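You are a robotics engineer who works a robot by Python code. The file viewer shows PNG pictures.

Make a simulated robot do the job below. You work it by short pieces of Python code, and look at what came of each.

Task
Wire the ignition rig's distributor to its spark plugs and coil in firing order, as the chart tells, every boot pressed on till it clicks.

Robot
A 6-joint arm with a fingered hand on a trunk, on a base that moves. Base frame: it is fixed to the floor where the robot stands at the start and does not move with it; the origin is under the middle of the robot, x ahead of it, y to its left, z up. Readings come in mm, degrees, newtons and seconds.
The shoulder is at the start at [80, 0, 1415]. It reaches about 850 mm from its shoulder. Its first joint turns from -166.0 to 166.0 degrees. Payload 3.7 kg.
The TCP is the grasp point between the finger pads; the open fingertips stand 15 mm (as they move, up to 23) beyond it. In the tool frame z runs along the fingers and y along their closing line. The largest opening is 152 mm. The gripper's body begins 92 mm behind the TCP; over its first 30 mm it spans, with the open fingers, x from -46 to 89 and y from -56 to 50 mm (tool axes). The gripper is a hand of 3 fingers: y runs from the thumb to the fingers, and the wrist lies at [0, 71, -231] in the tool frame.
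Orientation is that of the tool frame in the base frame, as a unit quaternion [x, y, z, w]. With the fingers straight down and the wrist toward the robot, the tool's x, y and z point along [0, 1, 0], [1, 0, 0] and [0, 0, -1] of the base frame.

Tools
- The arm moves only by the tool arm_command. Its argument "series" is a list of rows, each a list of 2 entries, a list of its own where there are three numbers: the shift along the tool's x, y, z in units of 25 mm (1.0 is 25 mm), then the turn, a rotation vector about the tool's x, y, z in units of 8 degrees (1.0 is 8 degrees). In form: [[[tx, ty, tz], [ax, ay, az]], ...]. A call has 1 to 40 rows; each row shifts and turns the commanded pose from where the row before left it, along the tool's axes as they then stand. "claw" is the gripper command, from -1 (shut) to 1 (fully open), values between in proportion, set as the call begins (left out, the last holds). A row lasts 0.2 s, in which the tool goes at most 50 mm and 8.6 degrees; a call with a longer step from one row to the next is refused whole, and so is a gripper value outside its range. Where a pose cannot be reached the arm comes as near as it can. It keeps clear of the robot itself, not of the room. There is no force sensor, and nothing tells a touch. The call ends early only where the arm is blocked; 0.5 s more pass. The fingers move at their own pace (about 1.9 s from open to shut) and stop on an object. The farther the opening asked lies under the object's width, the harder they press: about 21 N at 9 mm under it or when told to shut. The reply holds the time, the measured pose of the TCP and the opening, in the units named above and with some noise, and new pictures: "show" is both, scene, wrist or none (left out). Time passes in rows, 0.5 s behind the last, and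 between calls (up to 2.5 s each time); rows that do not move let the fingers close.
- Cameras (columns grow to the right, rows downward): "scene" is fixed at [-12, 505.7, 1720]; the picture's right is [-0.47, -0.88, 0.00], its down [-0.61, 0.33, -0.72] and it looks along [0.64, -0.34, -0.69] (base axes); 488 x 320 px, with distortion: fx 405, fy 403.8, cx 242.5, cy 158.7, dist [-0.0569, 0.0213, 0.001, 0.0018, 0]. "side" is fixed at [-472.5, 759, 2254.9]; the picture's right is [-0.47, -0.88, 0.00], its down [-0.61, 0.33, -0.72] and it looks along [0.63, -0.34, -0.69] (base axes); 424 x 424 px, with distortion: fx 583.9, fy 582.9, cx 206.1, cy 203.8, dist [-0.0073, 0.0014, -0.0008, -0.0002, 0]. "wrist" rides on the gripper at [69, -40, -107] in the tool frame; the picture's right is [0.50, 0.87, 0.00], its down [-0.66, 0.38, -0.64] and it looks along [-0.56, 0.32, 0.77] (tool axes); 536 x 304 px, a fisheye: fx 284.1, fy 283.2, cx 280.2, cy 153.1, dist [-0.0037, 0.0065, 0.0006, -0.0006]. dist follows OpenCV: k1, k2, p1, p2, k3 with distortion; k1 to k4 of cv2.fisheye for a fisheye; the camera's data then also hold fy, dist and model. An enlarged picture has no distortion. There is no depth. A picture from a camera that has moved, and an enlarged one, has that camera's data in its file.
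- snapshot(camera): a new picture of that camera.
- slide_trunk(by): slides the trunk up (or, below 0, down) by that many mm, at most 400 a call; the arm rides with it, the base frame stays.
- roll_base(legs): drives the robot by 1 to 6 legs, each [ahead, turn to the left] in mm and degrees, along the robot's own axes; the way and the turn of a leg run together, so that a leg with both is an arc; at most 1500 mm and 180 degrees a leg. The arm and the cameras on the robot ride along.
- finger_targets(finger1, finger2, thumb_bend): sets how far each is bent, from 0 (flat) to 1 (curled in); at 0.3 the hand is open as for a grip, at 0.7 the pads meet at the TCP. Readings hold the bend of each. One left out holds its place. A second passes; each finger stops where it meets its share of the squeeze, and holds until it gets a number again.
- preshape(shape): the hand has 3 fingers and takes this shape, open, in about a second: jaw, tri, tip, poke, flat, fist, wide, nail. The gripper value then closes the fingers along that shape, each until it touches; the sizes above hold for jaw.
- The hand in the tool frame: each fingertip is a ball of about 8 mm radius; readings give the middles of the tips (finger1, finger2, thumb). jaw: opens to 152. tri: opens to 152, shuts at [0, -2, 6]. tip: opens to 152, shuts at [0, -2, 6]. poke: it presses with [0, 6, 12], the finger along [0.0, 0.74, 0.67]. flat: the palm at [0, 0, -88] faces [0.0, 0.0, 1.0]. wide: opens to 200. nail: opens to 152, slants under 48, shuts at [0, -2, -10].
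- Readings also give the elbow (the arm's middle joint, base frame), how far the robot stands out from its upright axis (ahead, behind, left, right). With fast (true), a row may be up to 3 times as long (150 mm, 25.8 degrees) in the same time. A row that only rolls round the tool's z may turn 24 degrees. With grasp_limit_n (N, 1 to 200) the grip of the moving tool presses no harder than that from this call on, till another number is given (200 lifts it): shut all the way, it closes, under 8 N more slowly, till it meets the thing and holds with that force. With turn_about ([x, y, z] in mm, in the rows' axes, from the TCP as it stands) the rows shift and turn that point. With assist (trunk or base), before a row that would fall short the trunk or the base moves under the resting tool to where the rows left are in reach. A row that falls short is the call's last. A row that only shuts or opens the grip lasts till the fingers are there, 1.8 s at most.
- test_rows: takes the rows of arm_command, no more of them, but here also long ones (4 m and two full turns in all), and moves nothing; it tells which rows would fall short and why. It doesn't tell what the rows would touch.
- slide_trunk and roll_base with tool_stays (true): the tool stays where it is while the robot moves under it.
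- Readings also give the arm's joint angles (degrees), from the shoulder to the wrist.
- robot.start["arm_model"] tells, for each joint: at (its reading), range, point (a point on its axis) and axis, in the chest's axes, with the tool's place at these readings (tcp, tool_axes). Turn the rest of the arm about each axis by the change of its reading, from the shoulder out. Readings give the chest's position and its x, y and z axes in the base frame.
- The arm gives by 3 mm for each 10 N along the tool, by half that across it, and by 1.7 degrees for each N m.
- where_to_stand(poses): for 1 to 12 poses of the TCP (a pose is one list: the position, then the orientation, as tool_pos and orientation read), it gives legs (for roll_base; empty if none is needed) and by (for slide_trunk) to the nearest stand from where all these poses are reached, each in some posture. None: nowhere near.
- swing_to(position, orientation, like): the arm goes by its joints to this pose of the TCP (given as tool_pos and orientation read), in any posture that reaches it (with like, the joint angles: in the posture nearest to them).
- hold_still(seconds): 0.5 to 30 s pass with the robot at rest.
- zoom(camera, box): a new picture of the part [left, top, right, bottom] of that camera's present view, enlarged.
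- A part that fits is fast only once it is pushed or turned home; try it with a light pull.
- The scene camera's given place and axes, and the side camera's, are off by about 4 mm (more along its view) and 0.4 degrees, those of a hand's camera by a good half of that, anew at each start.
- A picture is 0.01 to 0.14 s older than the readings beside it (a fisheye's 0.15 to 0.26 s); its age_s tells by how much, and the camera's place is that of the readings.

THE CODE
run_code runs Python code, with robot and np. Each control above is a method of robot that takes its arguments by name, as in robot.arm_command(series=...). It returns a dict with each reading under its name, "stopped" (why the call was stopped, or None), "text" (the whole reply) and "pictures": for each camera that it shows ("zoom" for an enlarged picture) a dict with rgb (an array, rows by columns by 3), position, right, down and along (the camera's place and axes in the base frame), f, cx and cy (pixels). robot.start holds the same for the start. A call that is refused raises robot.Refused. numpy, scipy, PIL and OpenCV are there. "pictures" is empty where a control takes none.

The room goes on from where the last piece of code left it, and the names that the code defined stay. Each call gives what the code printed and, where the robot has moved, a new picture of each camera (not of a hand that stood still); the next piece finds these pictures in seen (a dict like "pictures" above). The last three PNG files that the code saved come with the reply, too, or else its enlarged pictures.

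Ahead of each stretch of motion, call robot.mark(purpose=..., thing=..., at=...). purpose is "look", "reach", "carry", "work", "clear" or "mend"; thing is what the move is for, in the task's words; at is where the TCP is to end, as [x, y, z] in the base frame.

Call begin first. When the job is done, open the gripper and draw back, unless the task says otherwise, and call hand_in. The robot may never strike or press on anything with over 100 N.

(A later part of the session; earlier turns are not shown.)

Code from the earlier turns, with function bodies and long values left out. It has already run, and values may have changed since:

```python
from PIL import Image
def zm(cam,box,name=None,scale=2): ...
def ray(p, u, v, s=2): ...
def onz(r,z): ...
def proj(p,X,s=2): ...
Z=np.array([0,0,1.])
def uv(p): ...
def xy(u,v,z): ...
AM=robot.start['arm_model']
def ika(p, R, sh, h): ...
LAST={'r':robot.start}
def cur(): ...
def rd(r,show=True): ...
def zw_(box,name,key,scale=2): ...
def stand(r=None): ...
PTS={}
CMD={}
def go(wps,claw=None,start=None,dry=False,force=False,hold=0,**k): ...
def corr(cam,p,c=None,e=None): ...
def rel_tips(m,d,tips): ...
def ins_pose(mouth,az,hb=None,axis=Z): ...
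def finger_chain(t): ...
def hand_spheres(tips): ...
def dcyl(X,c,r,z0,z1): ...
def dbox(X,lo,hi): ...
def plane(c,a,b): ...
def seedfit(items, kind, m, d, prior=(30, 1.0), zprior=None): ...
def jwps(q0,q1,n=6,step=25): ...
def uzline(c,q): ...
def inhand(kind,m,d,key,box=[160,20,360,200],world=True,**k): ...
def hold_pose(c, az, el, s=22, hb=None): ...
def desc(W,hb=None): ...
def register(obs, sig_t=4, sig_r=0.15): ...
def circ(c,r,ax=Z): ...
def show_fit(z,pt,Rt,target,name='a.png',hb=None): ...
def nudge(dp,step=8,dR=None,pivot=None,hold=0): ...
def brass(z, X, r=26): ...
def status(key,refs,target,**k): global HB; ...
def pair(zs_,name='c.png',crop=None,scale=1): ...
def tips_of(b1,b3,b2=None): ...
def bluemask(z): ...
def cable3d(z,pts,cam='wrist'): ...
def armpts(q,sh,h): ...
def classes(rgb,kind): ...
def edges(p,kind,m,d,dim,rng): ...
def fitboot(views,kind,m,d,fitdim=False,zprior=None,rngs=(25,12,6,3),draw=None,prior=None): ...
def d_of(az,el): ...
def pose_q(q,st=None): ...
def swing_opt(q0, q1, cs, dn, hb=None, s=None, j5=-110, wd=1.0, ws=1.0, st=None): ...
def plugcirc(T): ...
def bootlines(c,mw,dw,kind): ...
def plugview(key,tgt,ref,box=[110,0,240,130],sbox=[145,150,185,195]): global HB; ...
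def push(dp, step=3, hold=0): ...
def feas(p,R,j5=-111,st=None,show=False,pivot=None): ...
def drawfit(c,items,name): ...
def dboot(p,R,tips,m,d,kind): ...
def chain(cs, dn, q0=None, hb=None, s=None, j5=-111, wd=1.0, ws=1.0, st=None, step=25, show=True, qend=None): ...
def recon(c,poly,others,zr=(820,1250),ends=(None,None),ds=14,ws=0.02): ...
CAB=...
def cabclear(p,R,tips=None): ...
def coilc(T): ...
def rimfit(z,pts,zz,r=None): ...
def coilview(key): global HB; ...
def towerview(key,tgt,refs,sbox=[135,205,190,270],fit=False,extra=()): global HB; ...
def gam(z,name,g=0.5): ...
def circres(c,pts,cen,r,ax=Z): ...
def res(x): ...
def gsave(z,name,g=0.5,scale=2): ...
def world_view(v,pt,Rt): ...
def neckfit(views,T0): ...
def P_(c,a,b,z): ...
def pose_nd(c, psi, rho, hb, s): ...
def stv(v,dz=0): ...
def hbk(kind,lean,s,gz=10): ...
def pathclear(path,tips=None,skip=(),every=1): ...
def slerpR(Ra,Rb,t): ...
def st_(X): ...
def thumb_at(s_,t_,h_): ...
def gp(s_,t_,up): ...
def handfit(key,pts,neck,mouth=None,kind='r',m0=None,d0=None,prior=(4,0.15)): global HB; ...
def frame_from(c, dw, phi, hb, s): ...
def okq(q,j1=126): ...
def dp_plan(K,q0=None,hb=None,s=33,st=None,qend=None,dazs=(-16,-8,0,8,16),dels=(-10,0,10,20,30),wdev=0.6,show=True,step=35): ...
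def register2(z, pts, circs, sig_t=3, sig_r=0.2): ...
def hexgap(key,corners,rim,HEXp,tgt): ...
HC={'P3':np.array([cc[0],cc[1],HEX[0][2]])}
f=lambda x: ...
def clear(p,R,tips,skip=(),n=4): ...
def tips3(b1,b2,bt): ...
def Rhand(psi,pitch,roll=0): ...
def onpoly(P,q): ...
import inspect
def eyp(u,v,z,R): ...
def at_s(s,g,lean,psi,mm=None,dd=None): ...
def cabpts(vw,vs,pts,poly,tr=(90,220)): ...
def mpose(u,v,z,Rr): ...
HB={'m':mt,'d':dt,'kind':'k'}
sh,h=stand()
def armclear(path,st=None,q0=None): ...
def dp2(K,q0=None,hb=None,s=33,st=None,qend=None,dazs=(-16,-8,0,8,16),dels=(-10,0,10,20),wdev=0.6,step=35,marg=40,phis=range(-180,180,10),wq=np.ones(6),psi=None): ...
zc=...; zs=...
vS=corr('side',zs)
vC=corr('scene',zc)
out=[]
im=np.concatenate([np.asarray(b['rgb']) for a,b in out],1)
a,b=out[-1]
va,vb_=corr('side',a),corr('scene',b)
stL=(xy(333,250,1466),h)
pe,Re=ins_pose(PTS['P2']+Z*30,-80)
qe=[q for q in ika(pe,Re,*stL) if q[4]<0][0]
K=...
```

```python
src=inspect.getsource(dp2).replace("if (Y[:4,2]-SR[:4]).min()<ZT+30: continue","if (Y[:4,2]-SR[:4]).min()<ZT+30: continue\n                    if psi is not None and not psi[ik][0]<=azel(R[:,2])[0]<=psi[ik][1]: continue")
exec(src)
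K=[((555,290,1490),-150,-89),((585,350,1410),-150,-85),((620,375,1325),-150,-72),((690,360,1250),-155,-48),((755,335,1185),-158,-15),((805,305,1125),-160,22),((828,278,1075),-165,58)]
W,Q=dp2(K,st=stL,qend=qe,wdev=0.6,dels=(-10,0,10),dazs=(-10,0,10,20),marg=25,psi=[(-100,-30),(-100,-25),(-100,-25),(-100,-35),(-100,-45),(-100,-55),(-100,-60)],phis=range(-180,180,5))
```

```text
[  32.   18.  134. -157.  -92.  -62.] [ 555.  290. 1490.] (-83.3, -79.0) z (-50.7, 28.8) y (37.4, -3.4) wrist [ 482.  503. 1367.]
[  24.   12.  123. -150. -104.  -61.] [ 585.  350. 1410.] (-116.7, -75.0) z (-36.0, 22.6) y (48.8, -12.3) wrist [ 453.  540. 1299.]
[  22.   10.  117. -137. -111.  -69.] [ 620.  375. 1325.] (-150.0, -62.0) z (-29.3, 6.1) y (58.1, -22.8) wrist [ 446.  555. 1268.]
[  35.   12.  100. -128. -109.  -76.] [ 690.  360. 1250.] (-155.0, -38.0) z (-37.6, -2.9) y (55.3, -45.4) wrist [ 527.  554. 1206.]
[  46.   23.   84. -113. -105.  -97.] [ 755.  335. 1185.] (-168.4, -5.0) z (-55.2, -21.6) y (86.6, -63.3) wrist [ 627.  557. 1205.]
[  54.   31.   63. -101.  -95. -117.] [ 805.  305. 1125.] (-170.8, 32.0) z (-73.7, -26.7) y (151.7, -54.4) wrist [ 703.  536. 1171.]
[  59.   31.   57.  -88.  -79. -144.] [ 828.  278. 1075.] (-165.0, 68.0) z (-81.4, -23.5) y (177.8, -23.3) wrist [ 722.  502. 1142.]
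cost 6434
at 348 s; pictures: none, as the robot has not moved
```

```python
print(AM['range'])
dS=sh-stL[0]; dS[2]=0
w=[(W[0][0]+dS,W[0][1],16)]
if go(w):
    b0=np.array(LAST['r']['robot x, y, heading']); print(b0)
    r=rd(robot.roll_base(legs=[[371,0]])); sh,h=stand(); print(uv(sh),h)
    zs=zm('side',[60,130,260,380],'b.png'); zc=zm('scene',[20,60,300,320],'c.png')
```

```text
[[-164.0, 164.0], [-66.0, 124.0], [0.0, 0.0], [2.0, 147.0], [-164.0, 164.0], [-115.0, 55.0], [-172.0, 172.0]]
rows 6 nan 0 min [  33.   11.  134. -157.  -92.  -62.] max [  50.   18.  136. -147.  -91.  -56.] end [  33.   18.  134. -157.  -92.  -62.] maxstep 3.0
t 349.9 stop None pos [554.1, 114.1, 1482.5] uv [ 560.27  -78.38 1482.5 ] q [32.7, 18.3, 0.0, 134.4, -157.1, -91.1, -61.7] bend [0.69, 0.68, 0.66] tips [[10.1, 5.8, 6.1], [-9.3, 4.4, 7.2], [-0.4, -22.3, 9.8]] w 15.1 chest [395.3, -81.2, 1466.5] base [393.3, -80.9, 111.3]
   err uv [-3.7, -0.78, 0.58] rot(tool) [0.3, -0.13, 0.06]
[393.3 -80.9 111.3]
t 353.0 stop None pos [422.0, 459.3, 1484.9] uv [ 551.62  291.13 1484.9 ] q [32.8, 18.3, 0.0, 134.4, -157.1, -91.1, -61.6] bend [0.69, 0.68, 0.66] tips [[10.1, 5.8, 6.1], [-9.3, 4.4, 7.2], [-0.4, -22.3, 9.8]] w 15.1 chest [258.8, 265.0, 1466.1] base [262.2, 261.8, 111.2]
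[ 330.44  242.8  1466.  ] 111.21727835540523
at 354 s; pictures: scene, wrist, side, b.png, c.png
```

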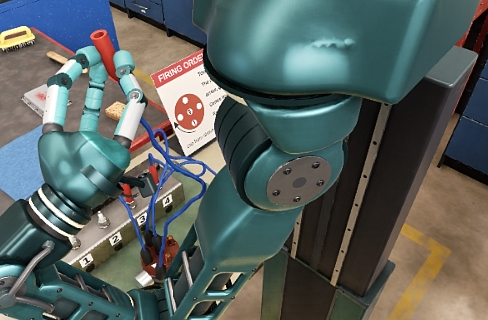

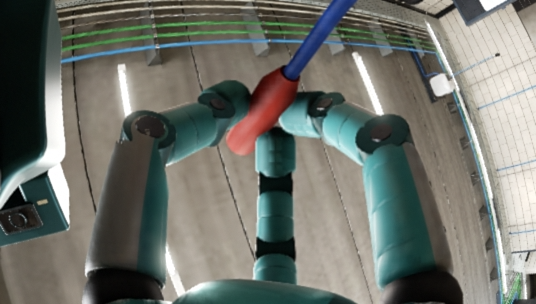

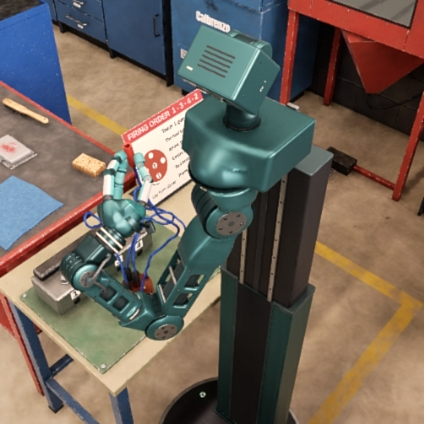

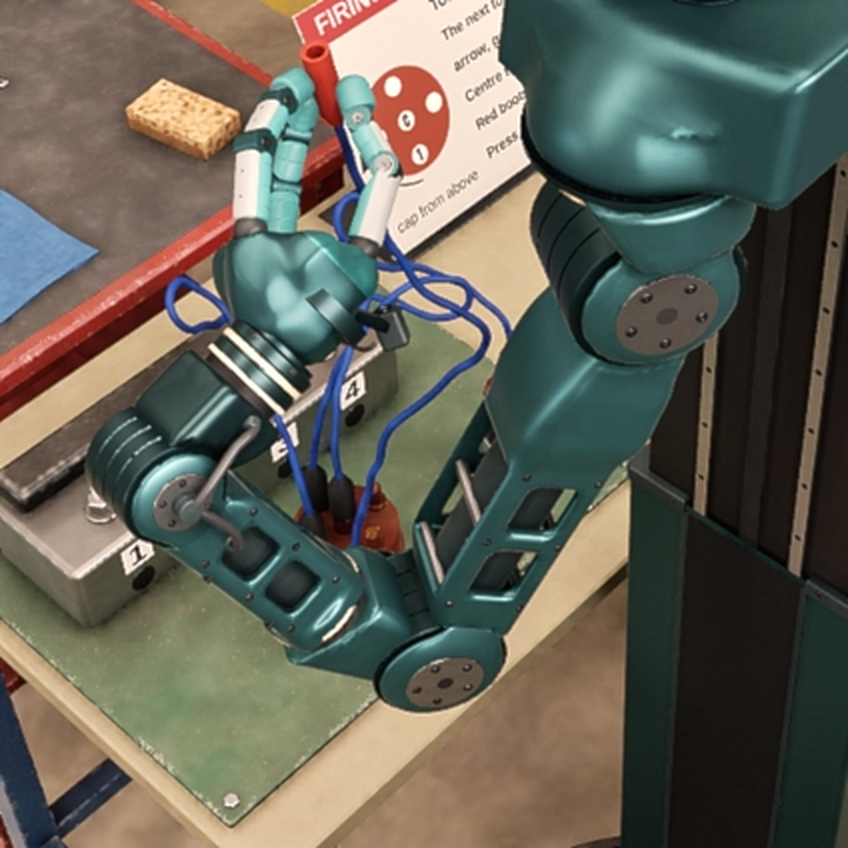

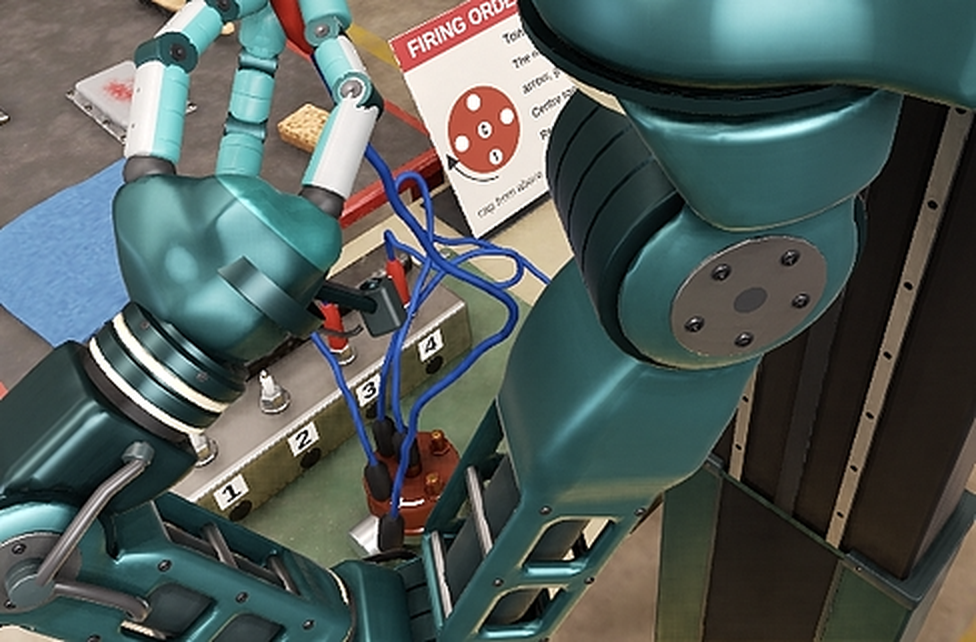

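```python
w=[(a,b,30) for a,b,_ in W[1:5]]
path=go(w,dry=True); print(pathclear(path)); print(armclear(path))
if go(w):
    zs=zm('side',[30,190,200,380],'b.png'); zc=zm('scene',[20,140,220,320],'c.png'); z2=zw_([0,0,536,304],'a.png','w0')
```

```text
rows 16 nan 0 min [  22.   11.   82. -157. -111.  -97.] max [  45.   24.  134. -113.  -91.  -61.] end [  45.   24.   82. -113. -106.  -97.] maxstep 5.0
[('chart', (44.0, 0)), ('cab_d', (60, 16)), ('cab_b', (203, 16)), ('cab_e', (206, 16)), ('P1', (222.7, 16)), ('T3', (225.7, 16)), ('TC', (227.9, 16))]
[('d', (243, 16)), ('table', (265, 6)), ('b', (272, 16)), ('e', (298, 16))]
rows 16 nan 0 min [  22.   11.   82. -157. -111.  -97.] max [  45.   24.  134. -113.  -91.  -61.] end [  45.   24.   82. -113. -106.  -97.] maxstep 5.0
t 360.8 stop None pos [587.6, 578.6, 1182.7] uv [ 747.65  347.96 1182.7 ] q [44.8, 24.1, 0.0, 81.3, -113.4, -106.4, -96.5] bend [0.69, 0.68, 0.66] tips [[10.1, 5.8, 6.1], [-9.3, 4.4, 7.2], [-0.4, -22.3, 9.8]] w 14.8 chest [258.7, 263.3, 1465.3] base [262.2, 261.8, 111.2]
   err uv [0.71, -0.83, -0.24] rot(tool) [0.15, 0.11, 0.15]
at 361 s; pictures: scene, wrist, side, b.png, c.png, a.png
```

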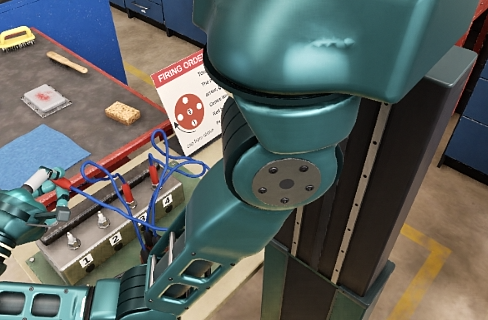

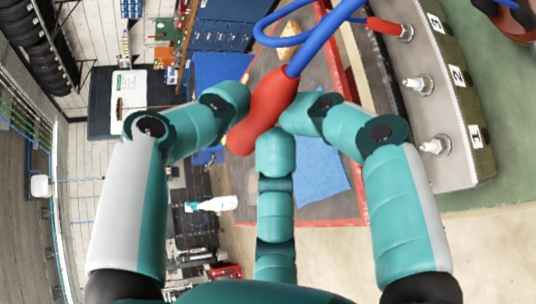

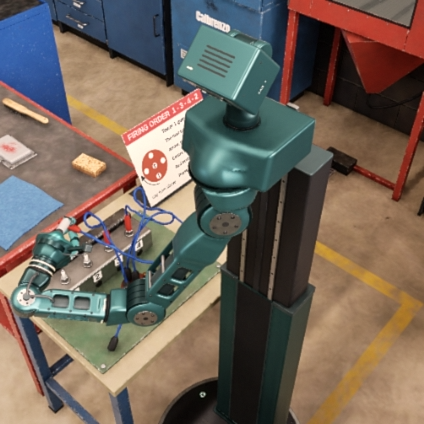

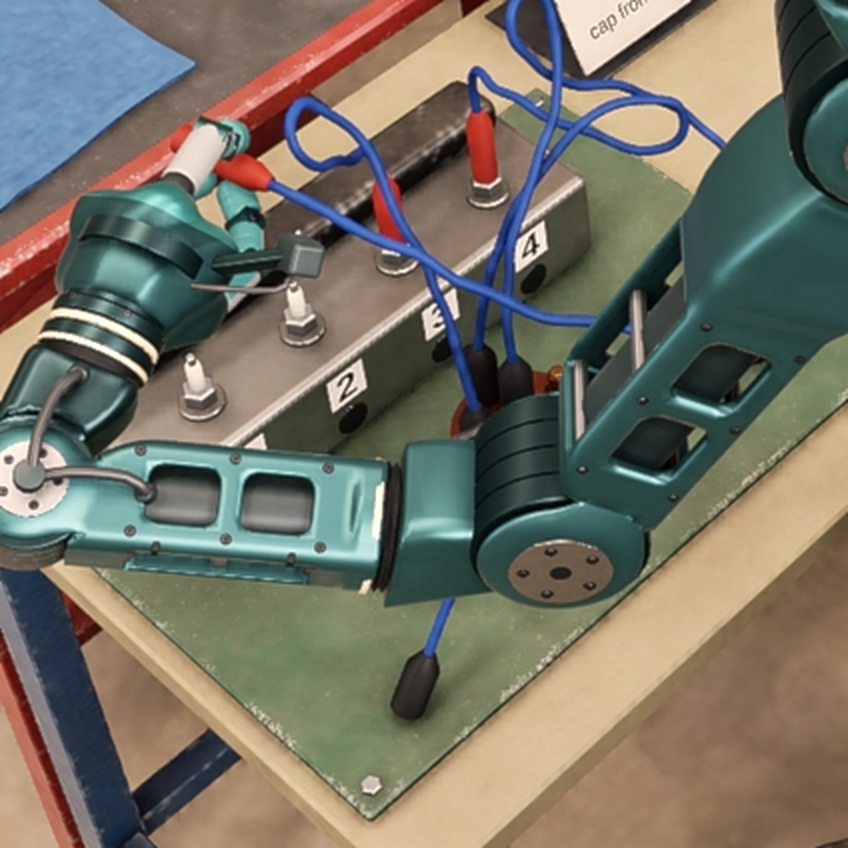

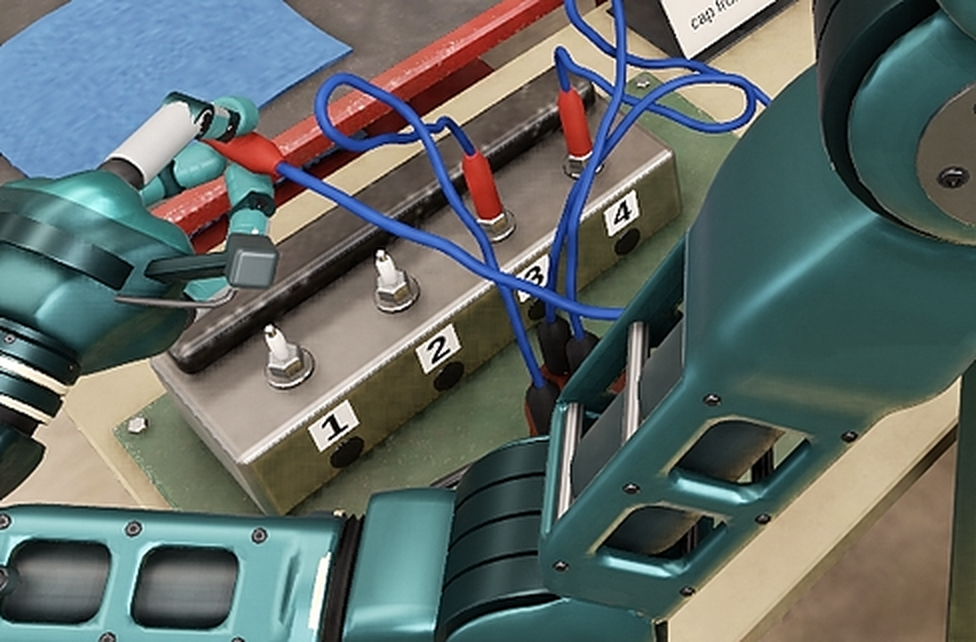

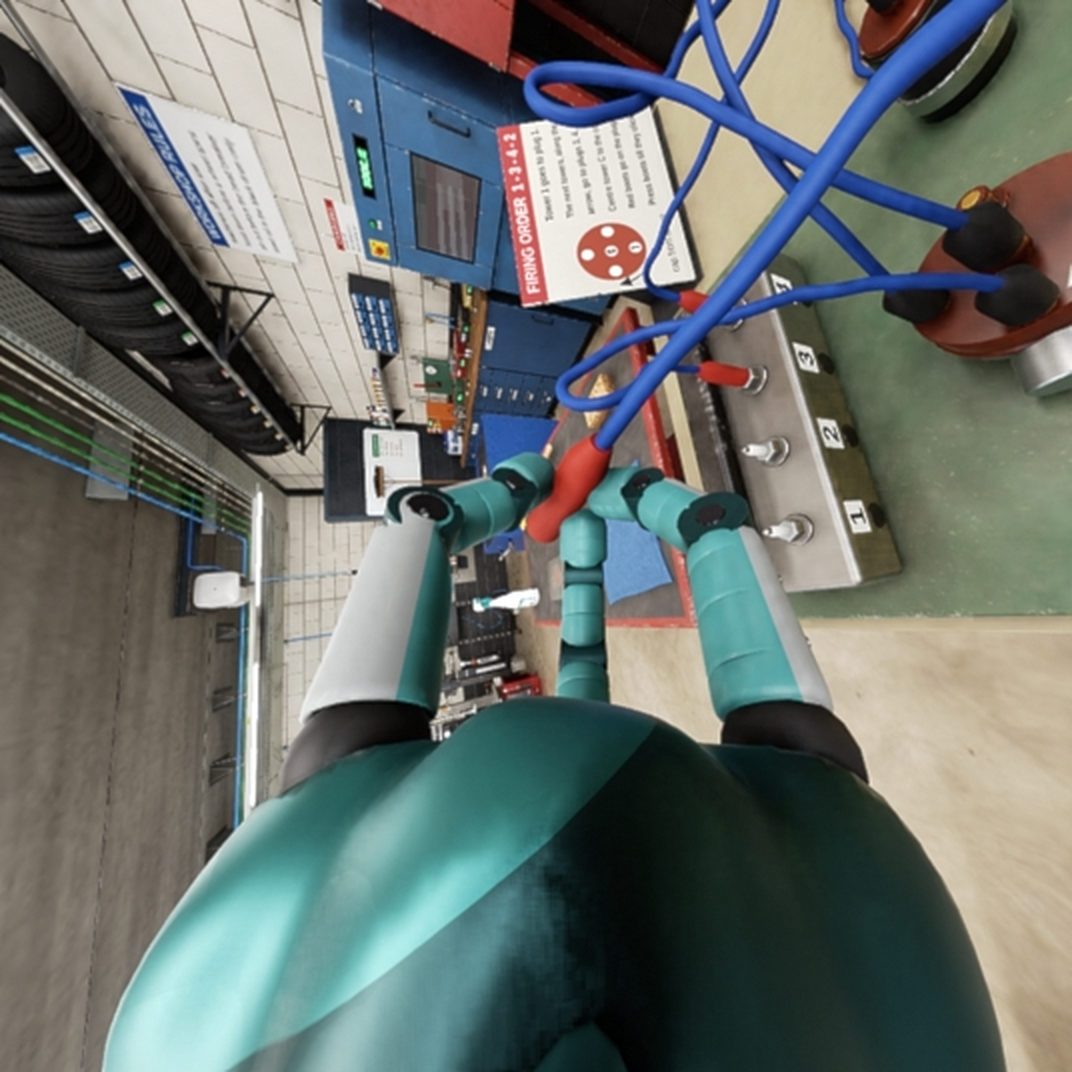

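```python
p,R=cur(); vw=world_view(z2,p,R); vC=corr('scene',zc); vS=corr('side',zs)
CAB['d']=recon(vC,[(540,384),(520,335),(505,285),(480,235),(450,190),(425,140),(395,103),(345,79),(322,100),(326,130),(355,146),(400,138),(430,130),(447,122),(465,140),(473,155)],[(vw,1.0),(vS,0.5)],zr=(950,1200),ends=(962,992),ws=0.03)
print(uv(CAB['d'][::3]).round().tolist()); print('black',P_(vS,408,712,828))
ph,Rh=ins_pose(PTS['P2']+Z*14,-82)
w=[(a,b,30) for a,b,_ in W[5:]]+[(ph+Z*26,Rh,22),(ph,Rh,13)]
path=go(w,dry=True); print(pathclear(path)); print(armclear(path))
for z_ in (-31,-42): print([np.round(q) for q in ika(*ins_pose(PTS['P2']+Z*z_,-82),sh,h) if q[4]<0],[np.round(q) for q in ika(*ins_pose(PTS['P2']+Z*z_,-76),sh,h) if q[4]<0],[np.round(q) for q in ika(*ins_pose(PTS['P2']+Z*z_,-82),sh-Z*50,h) if q[4]<0])
```

```text
length 481
[[663.0, 254.0, 962.0], [677.0, 251.0, 986.0], [690.0, 246.0, 1010.0], [702.0, 242.0, 1034.0], [717.0, 240.0, 1056.0], [733.0, 241.0, 1076.0], [744.0, 240.0, 1100.0], [756.0, 241.0, 1122.0], [768.0, 248.0, 1142.0], [775.0, 263.0, 1160.0], [768.0, 282.0, 1159.0], [763.0, 280.0, 1136.0], [781.0, 253.0, 1100.0], [805.0, 217.0, 1064.0], [829.0, 184.0, 1020.0]]
black [602.79 382.8  828.  ]
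rows 17 nan 0 min [  45.   24.   34. -113. -106. -158.] max [ 60.  36.  81. -80. -69. -96.] end [  60.   36.   34.  -83.  -69. -148.] maxstep 7.0
[('cab_d', (21, 9)), ('P2', (30.7, 17)), ('P1', (34.4, 17)), ('chart', (44.0, 0)), ('P1hex', (55.7, 17)), ('P2hex', (56.4, 17)), ('block', (66.5, 17))]
[('d', (136, 15)), ('table', (210, 17)), ('b', (212, 17)), ('e', (222, 17))]
[] [] [array([  60.,   34.,   37.,  -82.,  -69., -151.])]
[] [] [array([  60.,   37.,   30.,  -84.,  -68., -145.])]
at 361 s; pictures: scene, wrist, side
```

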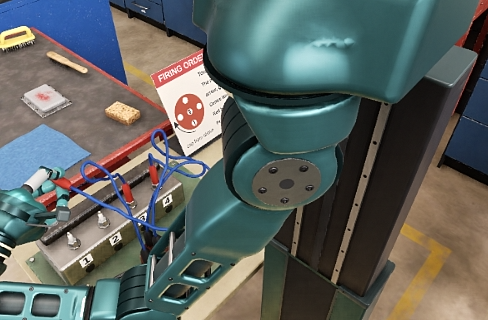

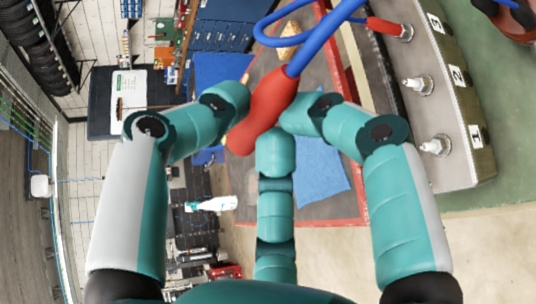

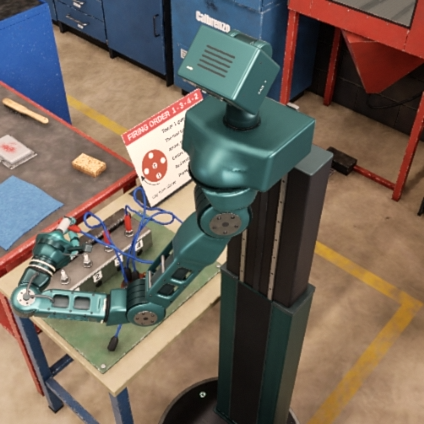

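```python
ph,Rh=ins_pose(PTS['P2']+Z*76,-82)
w=[(W[5][0],W[5][1],30),(W[6][0]+Z*12,W[6][1],30),(ph,Rh,20)]
path=go(w,dry=True); print(pathclear(path))
for z_ in (16,-31,-42): print([np.round(q) for q in ika(*ins_pose(PTS['P2']+Z*z_,-82),sh-Z*58,h) if q[4]<0])
robot.mark(purpose='carry',thing="lead 2's red boot to plug 2",at=(ph-Z*58).round().tolist())
if path and go(w):
    z2=zw_([170,30,370,230],'a.png','h1'); zs=zm('side',[30,190,200,380],'b.png'); zc=zm('scene',[20,140,220,320],'c.png')
```

```text
rows 15 nan 0 min [  45.   24.   58. -113. -106. -169.] max [ 60.  32.  81. -76. -72. -96.] end [  60.   30.   59.  -76.  -72. -169.] maxstep 7.0
[('cab_d', (18, 10)), ('chart', (44.0, 0)), ('P1', (86.2, 15)), ('P2', (87.2, 15)), ('P3', (101.1, 15)), ('P1hex', (114.7, 15)), ('P2hex', (116.4, 15))]
[array([  60.,   29.,   59.,  -77.,  -72., -168.])]
[array([  60.,   33.,   42.,  -81.,  -69., -154.])]
[array([  60.,   35.,   36.,  -83.,  -69., -149.])]
rows 15 nan 0 min [  45.   24.   58. -113. -106. -169.] max [ 60.  32.  81. -76. -72. -96.] end [  60.   30.   59.  -76.  -72. -169.] maxstep 7.0
t 364.2 stop None pos [683.0, 535.9, 1070.6] uv [ 823.19  275.74 1070.6 ] q [59.9, 29.3, 0.0, 59.5, -76.4, -72.3, -168.6] bend [0.68, 0.69, 0.66] tips [[9.8, 6.0, 7.6], [-9.3, 4.4, 7.2], [-0.4, -22.3, 9.8]] w 14.5 chest [258.8, 263.2, 1465.3] base [262.2, 261.8, 111.2]
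   err uv [-0.2, 2.35, -1.05] rot(tool) [0.25, -0.13, -0.2]
at 365 s; pictures: scene, wrist, side, a.png, b.png, c.png
```

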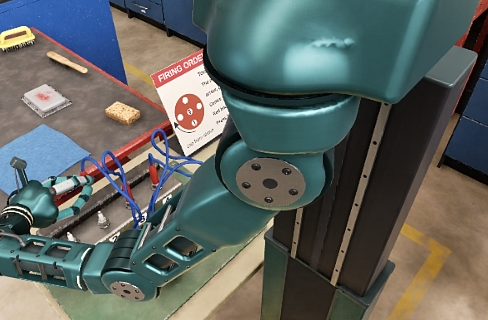

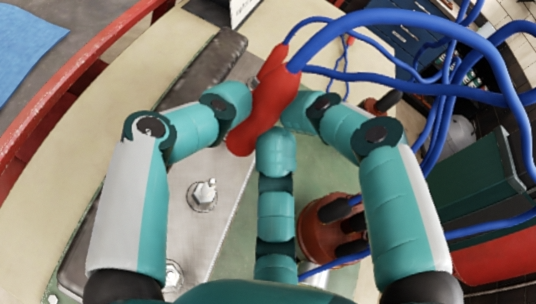

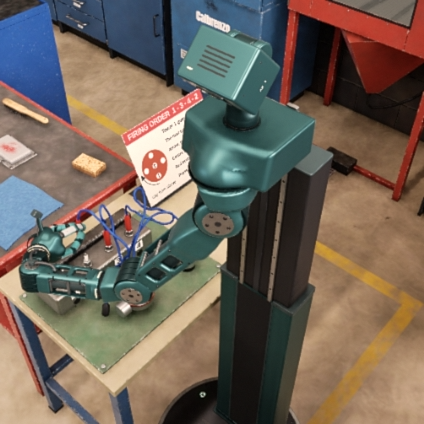

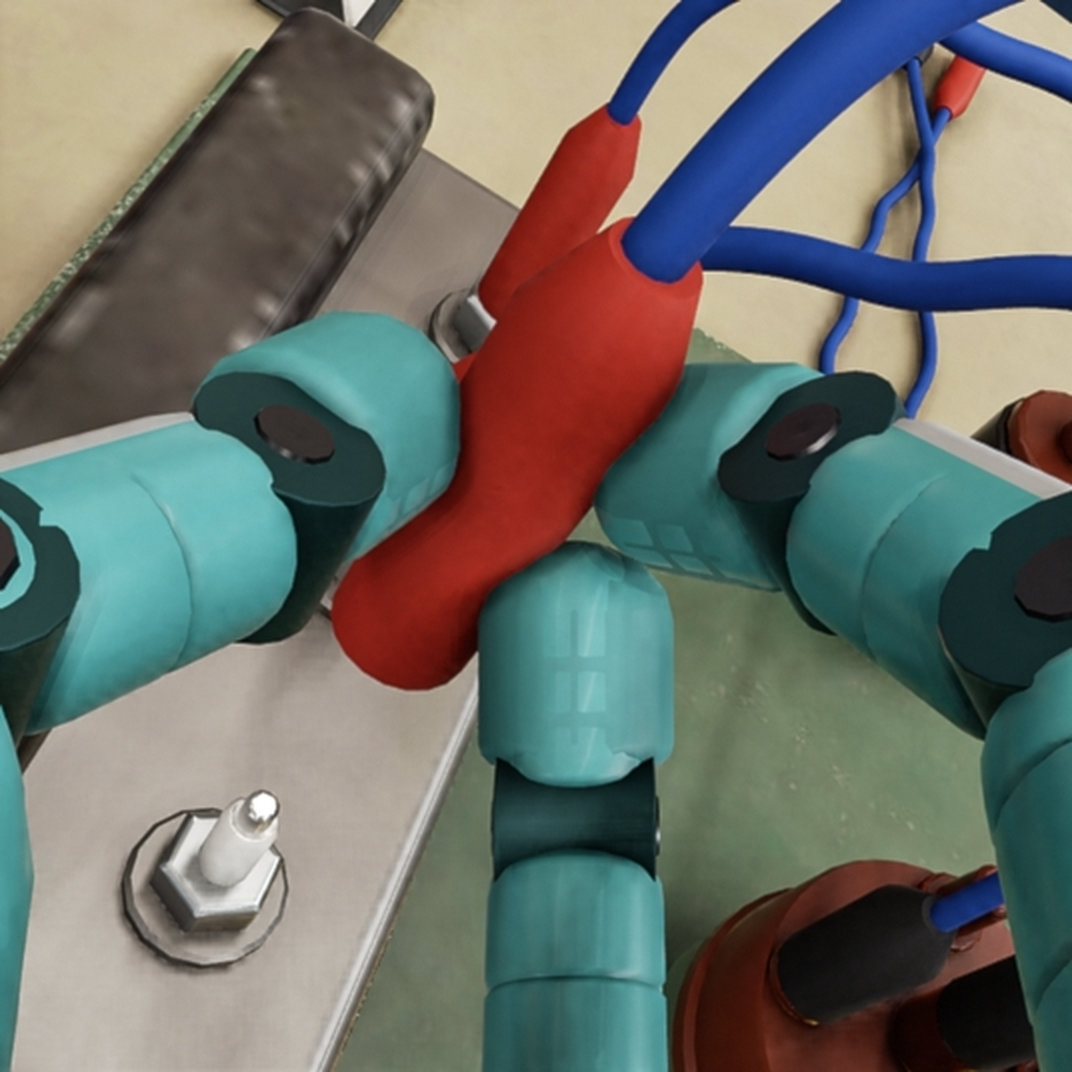

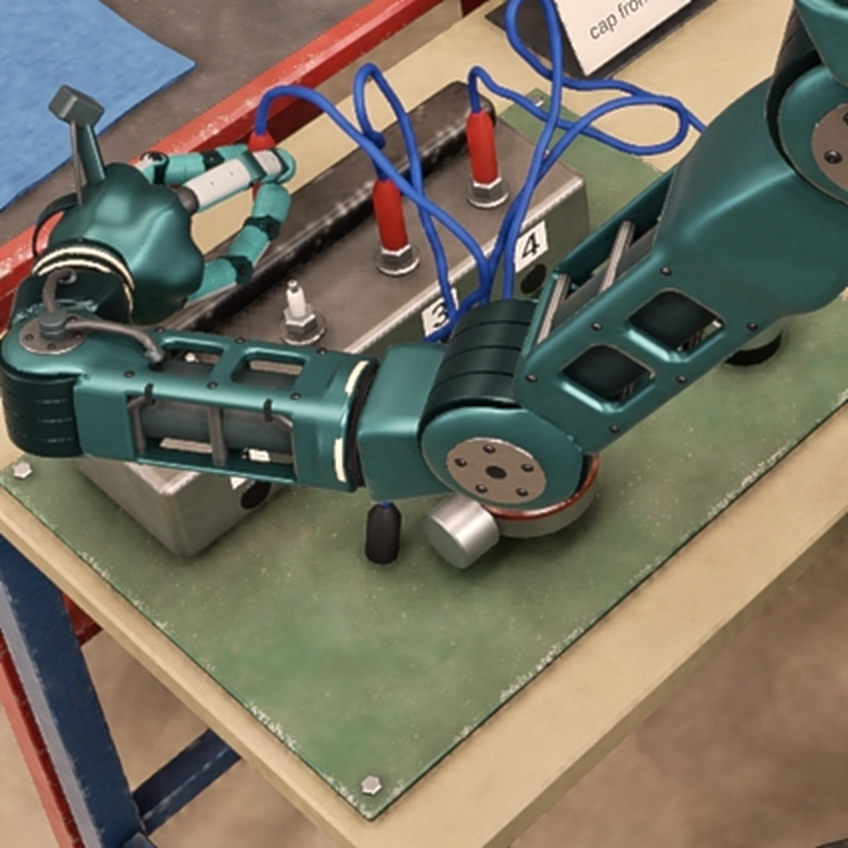

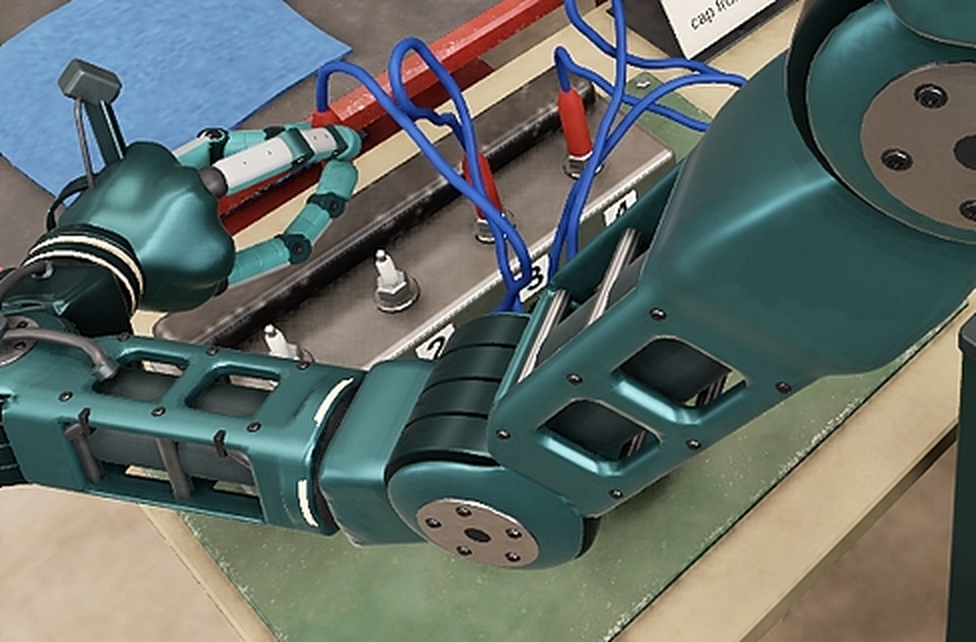

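```python
handfit('h1',[(332,615),(340,645),(380,682),(415,690),(450,680),(680,385),(702,272),(625,218),(522,285)],(662,250),kind='r',prior=(2,0.1))
r=rd(robot.slide_trunk(by=-58)); sh,h=stand(); CMD['p'],CMD['R']=cur()
z2=zw_([170,30,370,230],'a.png','h1'); z4=zw_([185,115,275,205],'b.png','h2'); z1=zm('scene',[70,175,135,240],'c.png')
print(HC)
```

```text
m [-33.2  -6.4  23.9] d [0.969, -0.023, -0.246] lean 14.3 yaw -1.4 e 0.69 [[45.4, 14.4, -5.2], [27.1, 15.3, -10.3], [35.7, 16.1, -5.6]]
t 366.3 stop None pos [684.0, 536.9, 1015.3] uv [ 824.47  276.34 1015.3 ] q [60.0, 29.4, 0.0, 59.7, -76.4, -72.2, -168.6] bend [0.68, 0.69, 0.66] tips [[9.8, 6.0, 7.6], [-9.3, 4.4, 7.2], [-0.4, -22.3, 9.8]] w 14.4 chest [259.4, 263.6, 1407.9] base [262.2, 261.8, 111.2]
{'P3': array([725.06, 444.59, 924.8 ])}
at 366 s; pictures: scene, wrist, side, a.png, b.png, c.png
```

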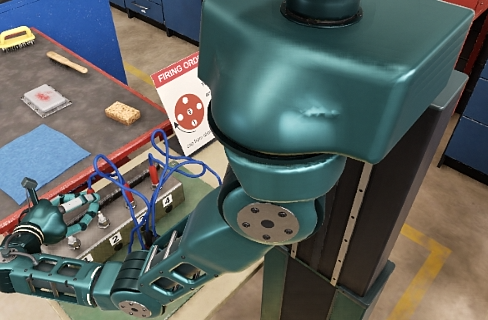

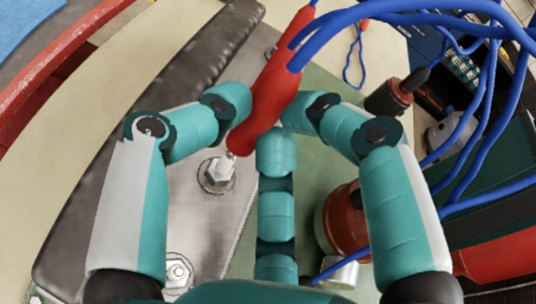

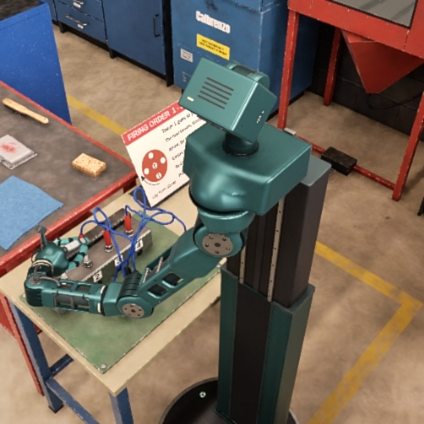

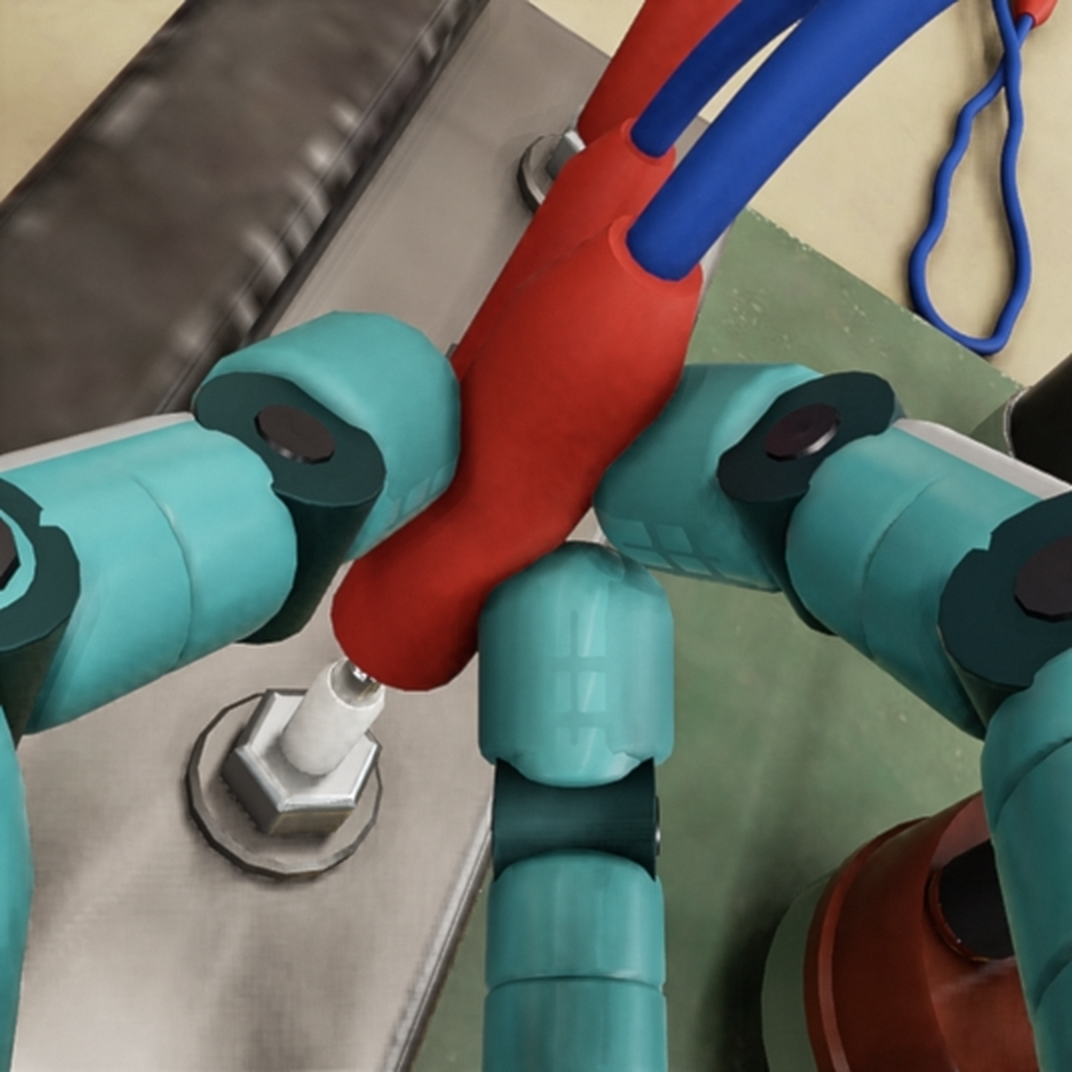

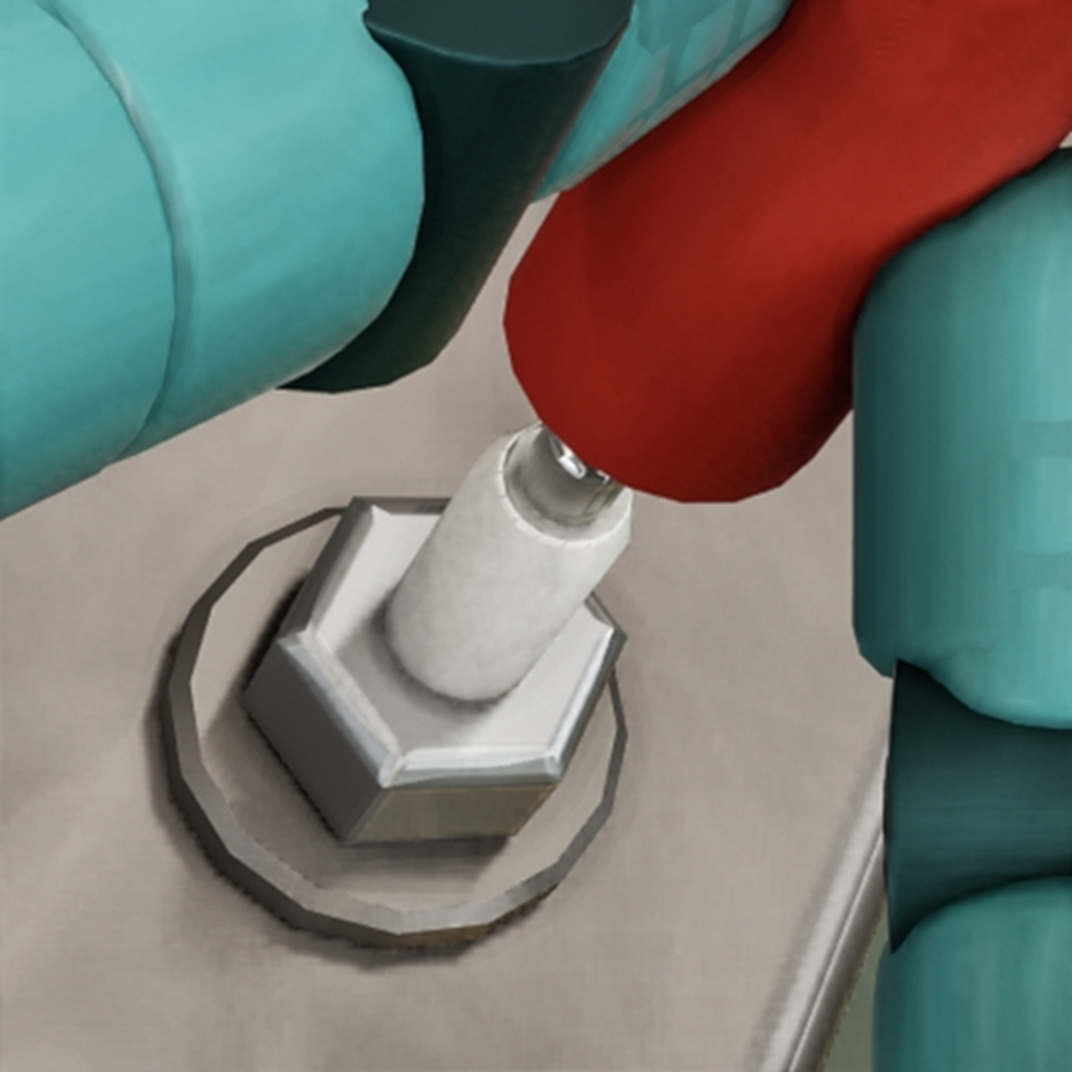

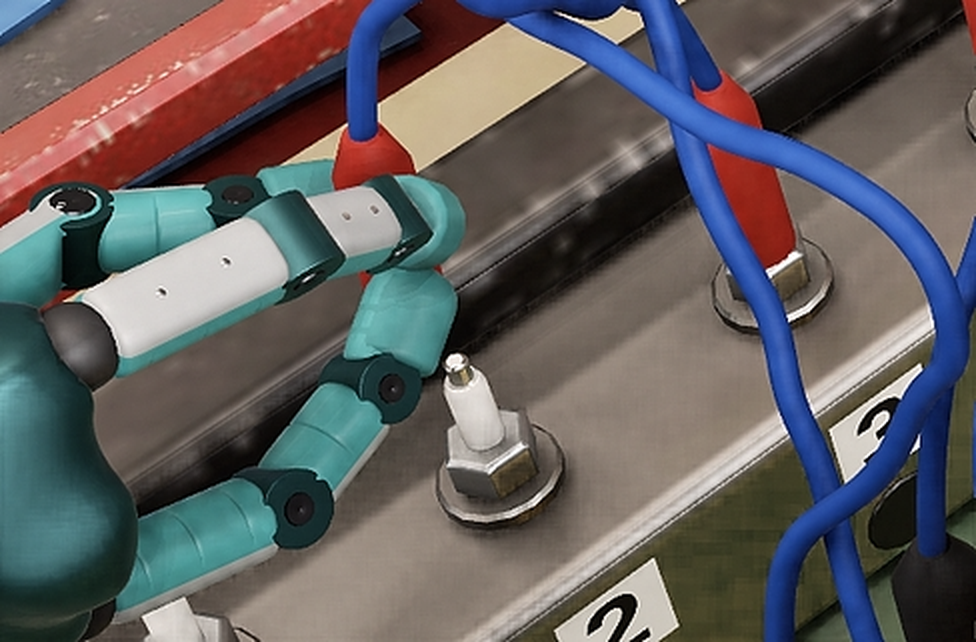

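```python
TP=PTS['P2']
circs=[(z4,TP-Z*7,3.05,[(505,465),(512,500),(545,522),(585,524),(612,503)]),(z4,TP-Z*47.5,16,[(165,700),(185,790),(235,870),(310,925),(400,948),(490,937),(560,890),(612,815),(628,735),(180,630),(245,548)])]
pt,Rt=register2(z4,[(z4,TP-Z*33,461.5,632),(z2,PTS['P3']+Z*33.6,652,140)],circs)
vw=world_view(z2,pt,Rt); vs=corr('scene',z1); print('plug top in scene',proj(vs,TP))
m,d,e=seedfit([(vw,[(332,615),(340,645),(380,682),(415,690),(450,680),(680,385),(703,272),(627,216),(524,283)],(664,249),None),(vs,[(333,175),(342,132),(413,158),(385,128),(360,280)],(363,132),None)],'r',pt+Rt@HB['m'],Rt@HB['d'],prior=(3,0.2))
HB={'m':(m-pt)@Rt,'d':d@Rt,'kind':'r'}; print(HB,e,np.degrees(np.arcsin(-HB['d'][2])),rel_tips(HB['m'],HB['d'],LAST['r']['fingertips']))
off=show_fit(z4,pt,Rt,'P2','b.png'); drawfit(vs,[('r',m,d),('r',PTS['P3']-Z*31,Z)],'c.png'); drawfit(vw,[('r',m,d)],'a.png')
```

```text
reg shift uv [-0.78, 0.14, -1.09] rot [0.13, -0.04, 0.12] res [-0.2, 0.6, -0.3, 0.1, 0.0, 0.0, 0.5, 0.5, 0.2, 0.0, -0.1, 0.0, -0.1, 0.0, 0.2, 0.2, 0.3, 0.1, 0.1, 0.3, 0.1, 0.2]
plug top in scene [454.78 361.12]
{'m': array([-32.23,  -6.61,  22.82]), 'd': array([ 0.96, -0.03, -0.26]), 'kind': 'r'} 0.76 15.153010292363703 [[44.2, 14.3, -3.7], [25.9, 14.8, -9.1], [34.6, 15.3, -4.2]]
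mouth - top (uv): [0.31, 5.43, 19.14] axis tilt uv (deg) [-0.3, -4.5]
at 366 s; pictures: b.png, c.png, a.png
```

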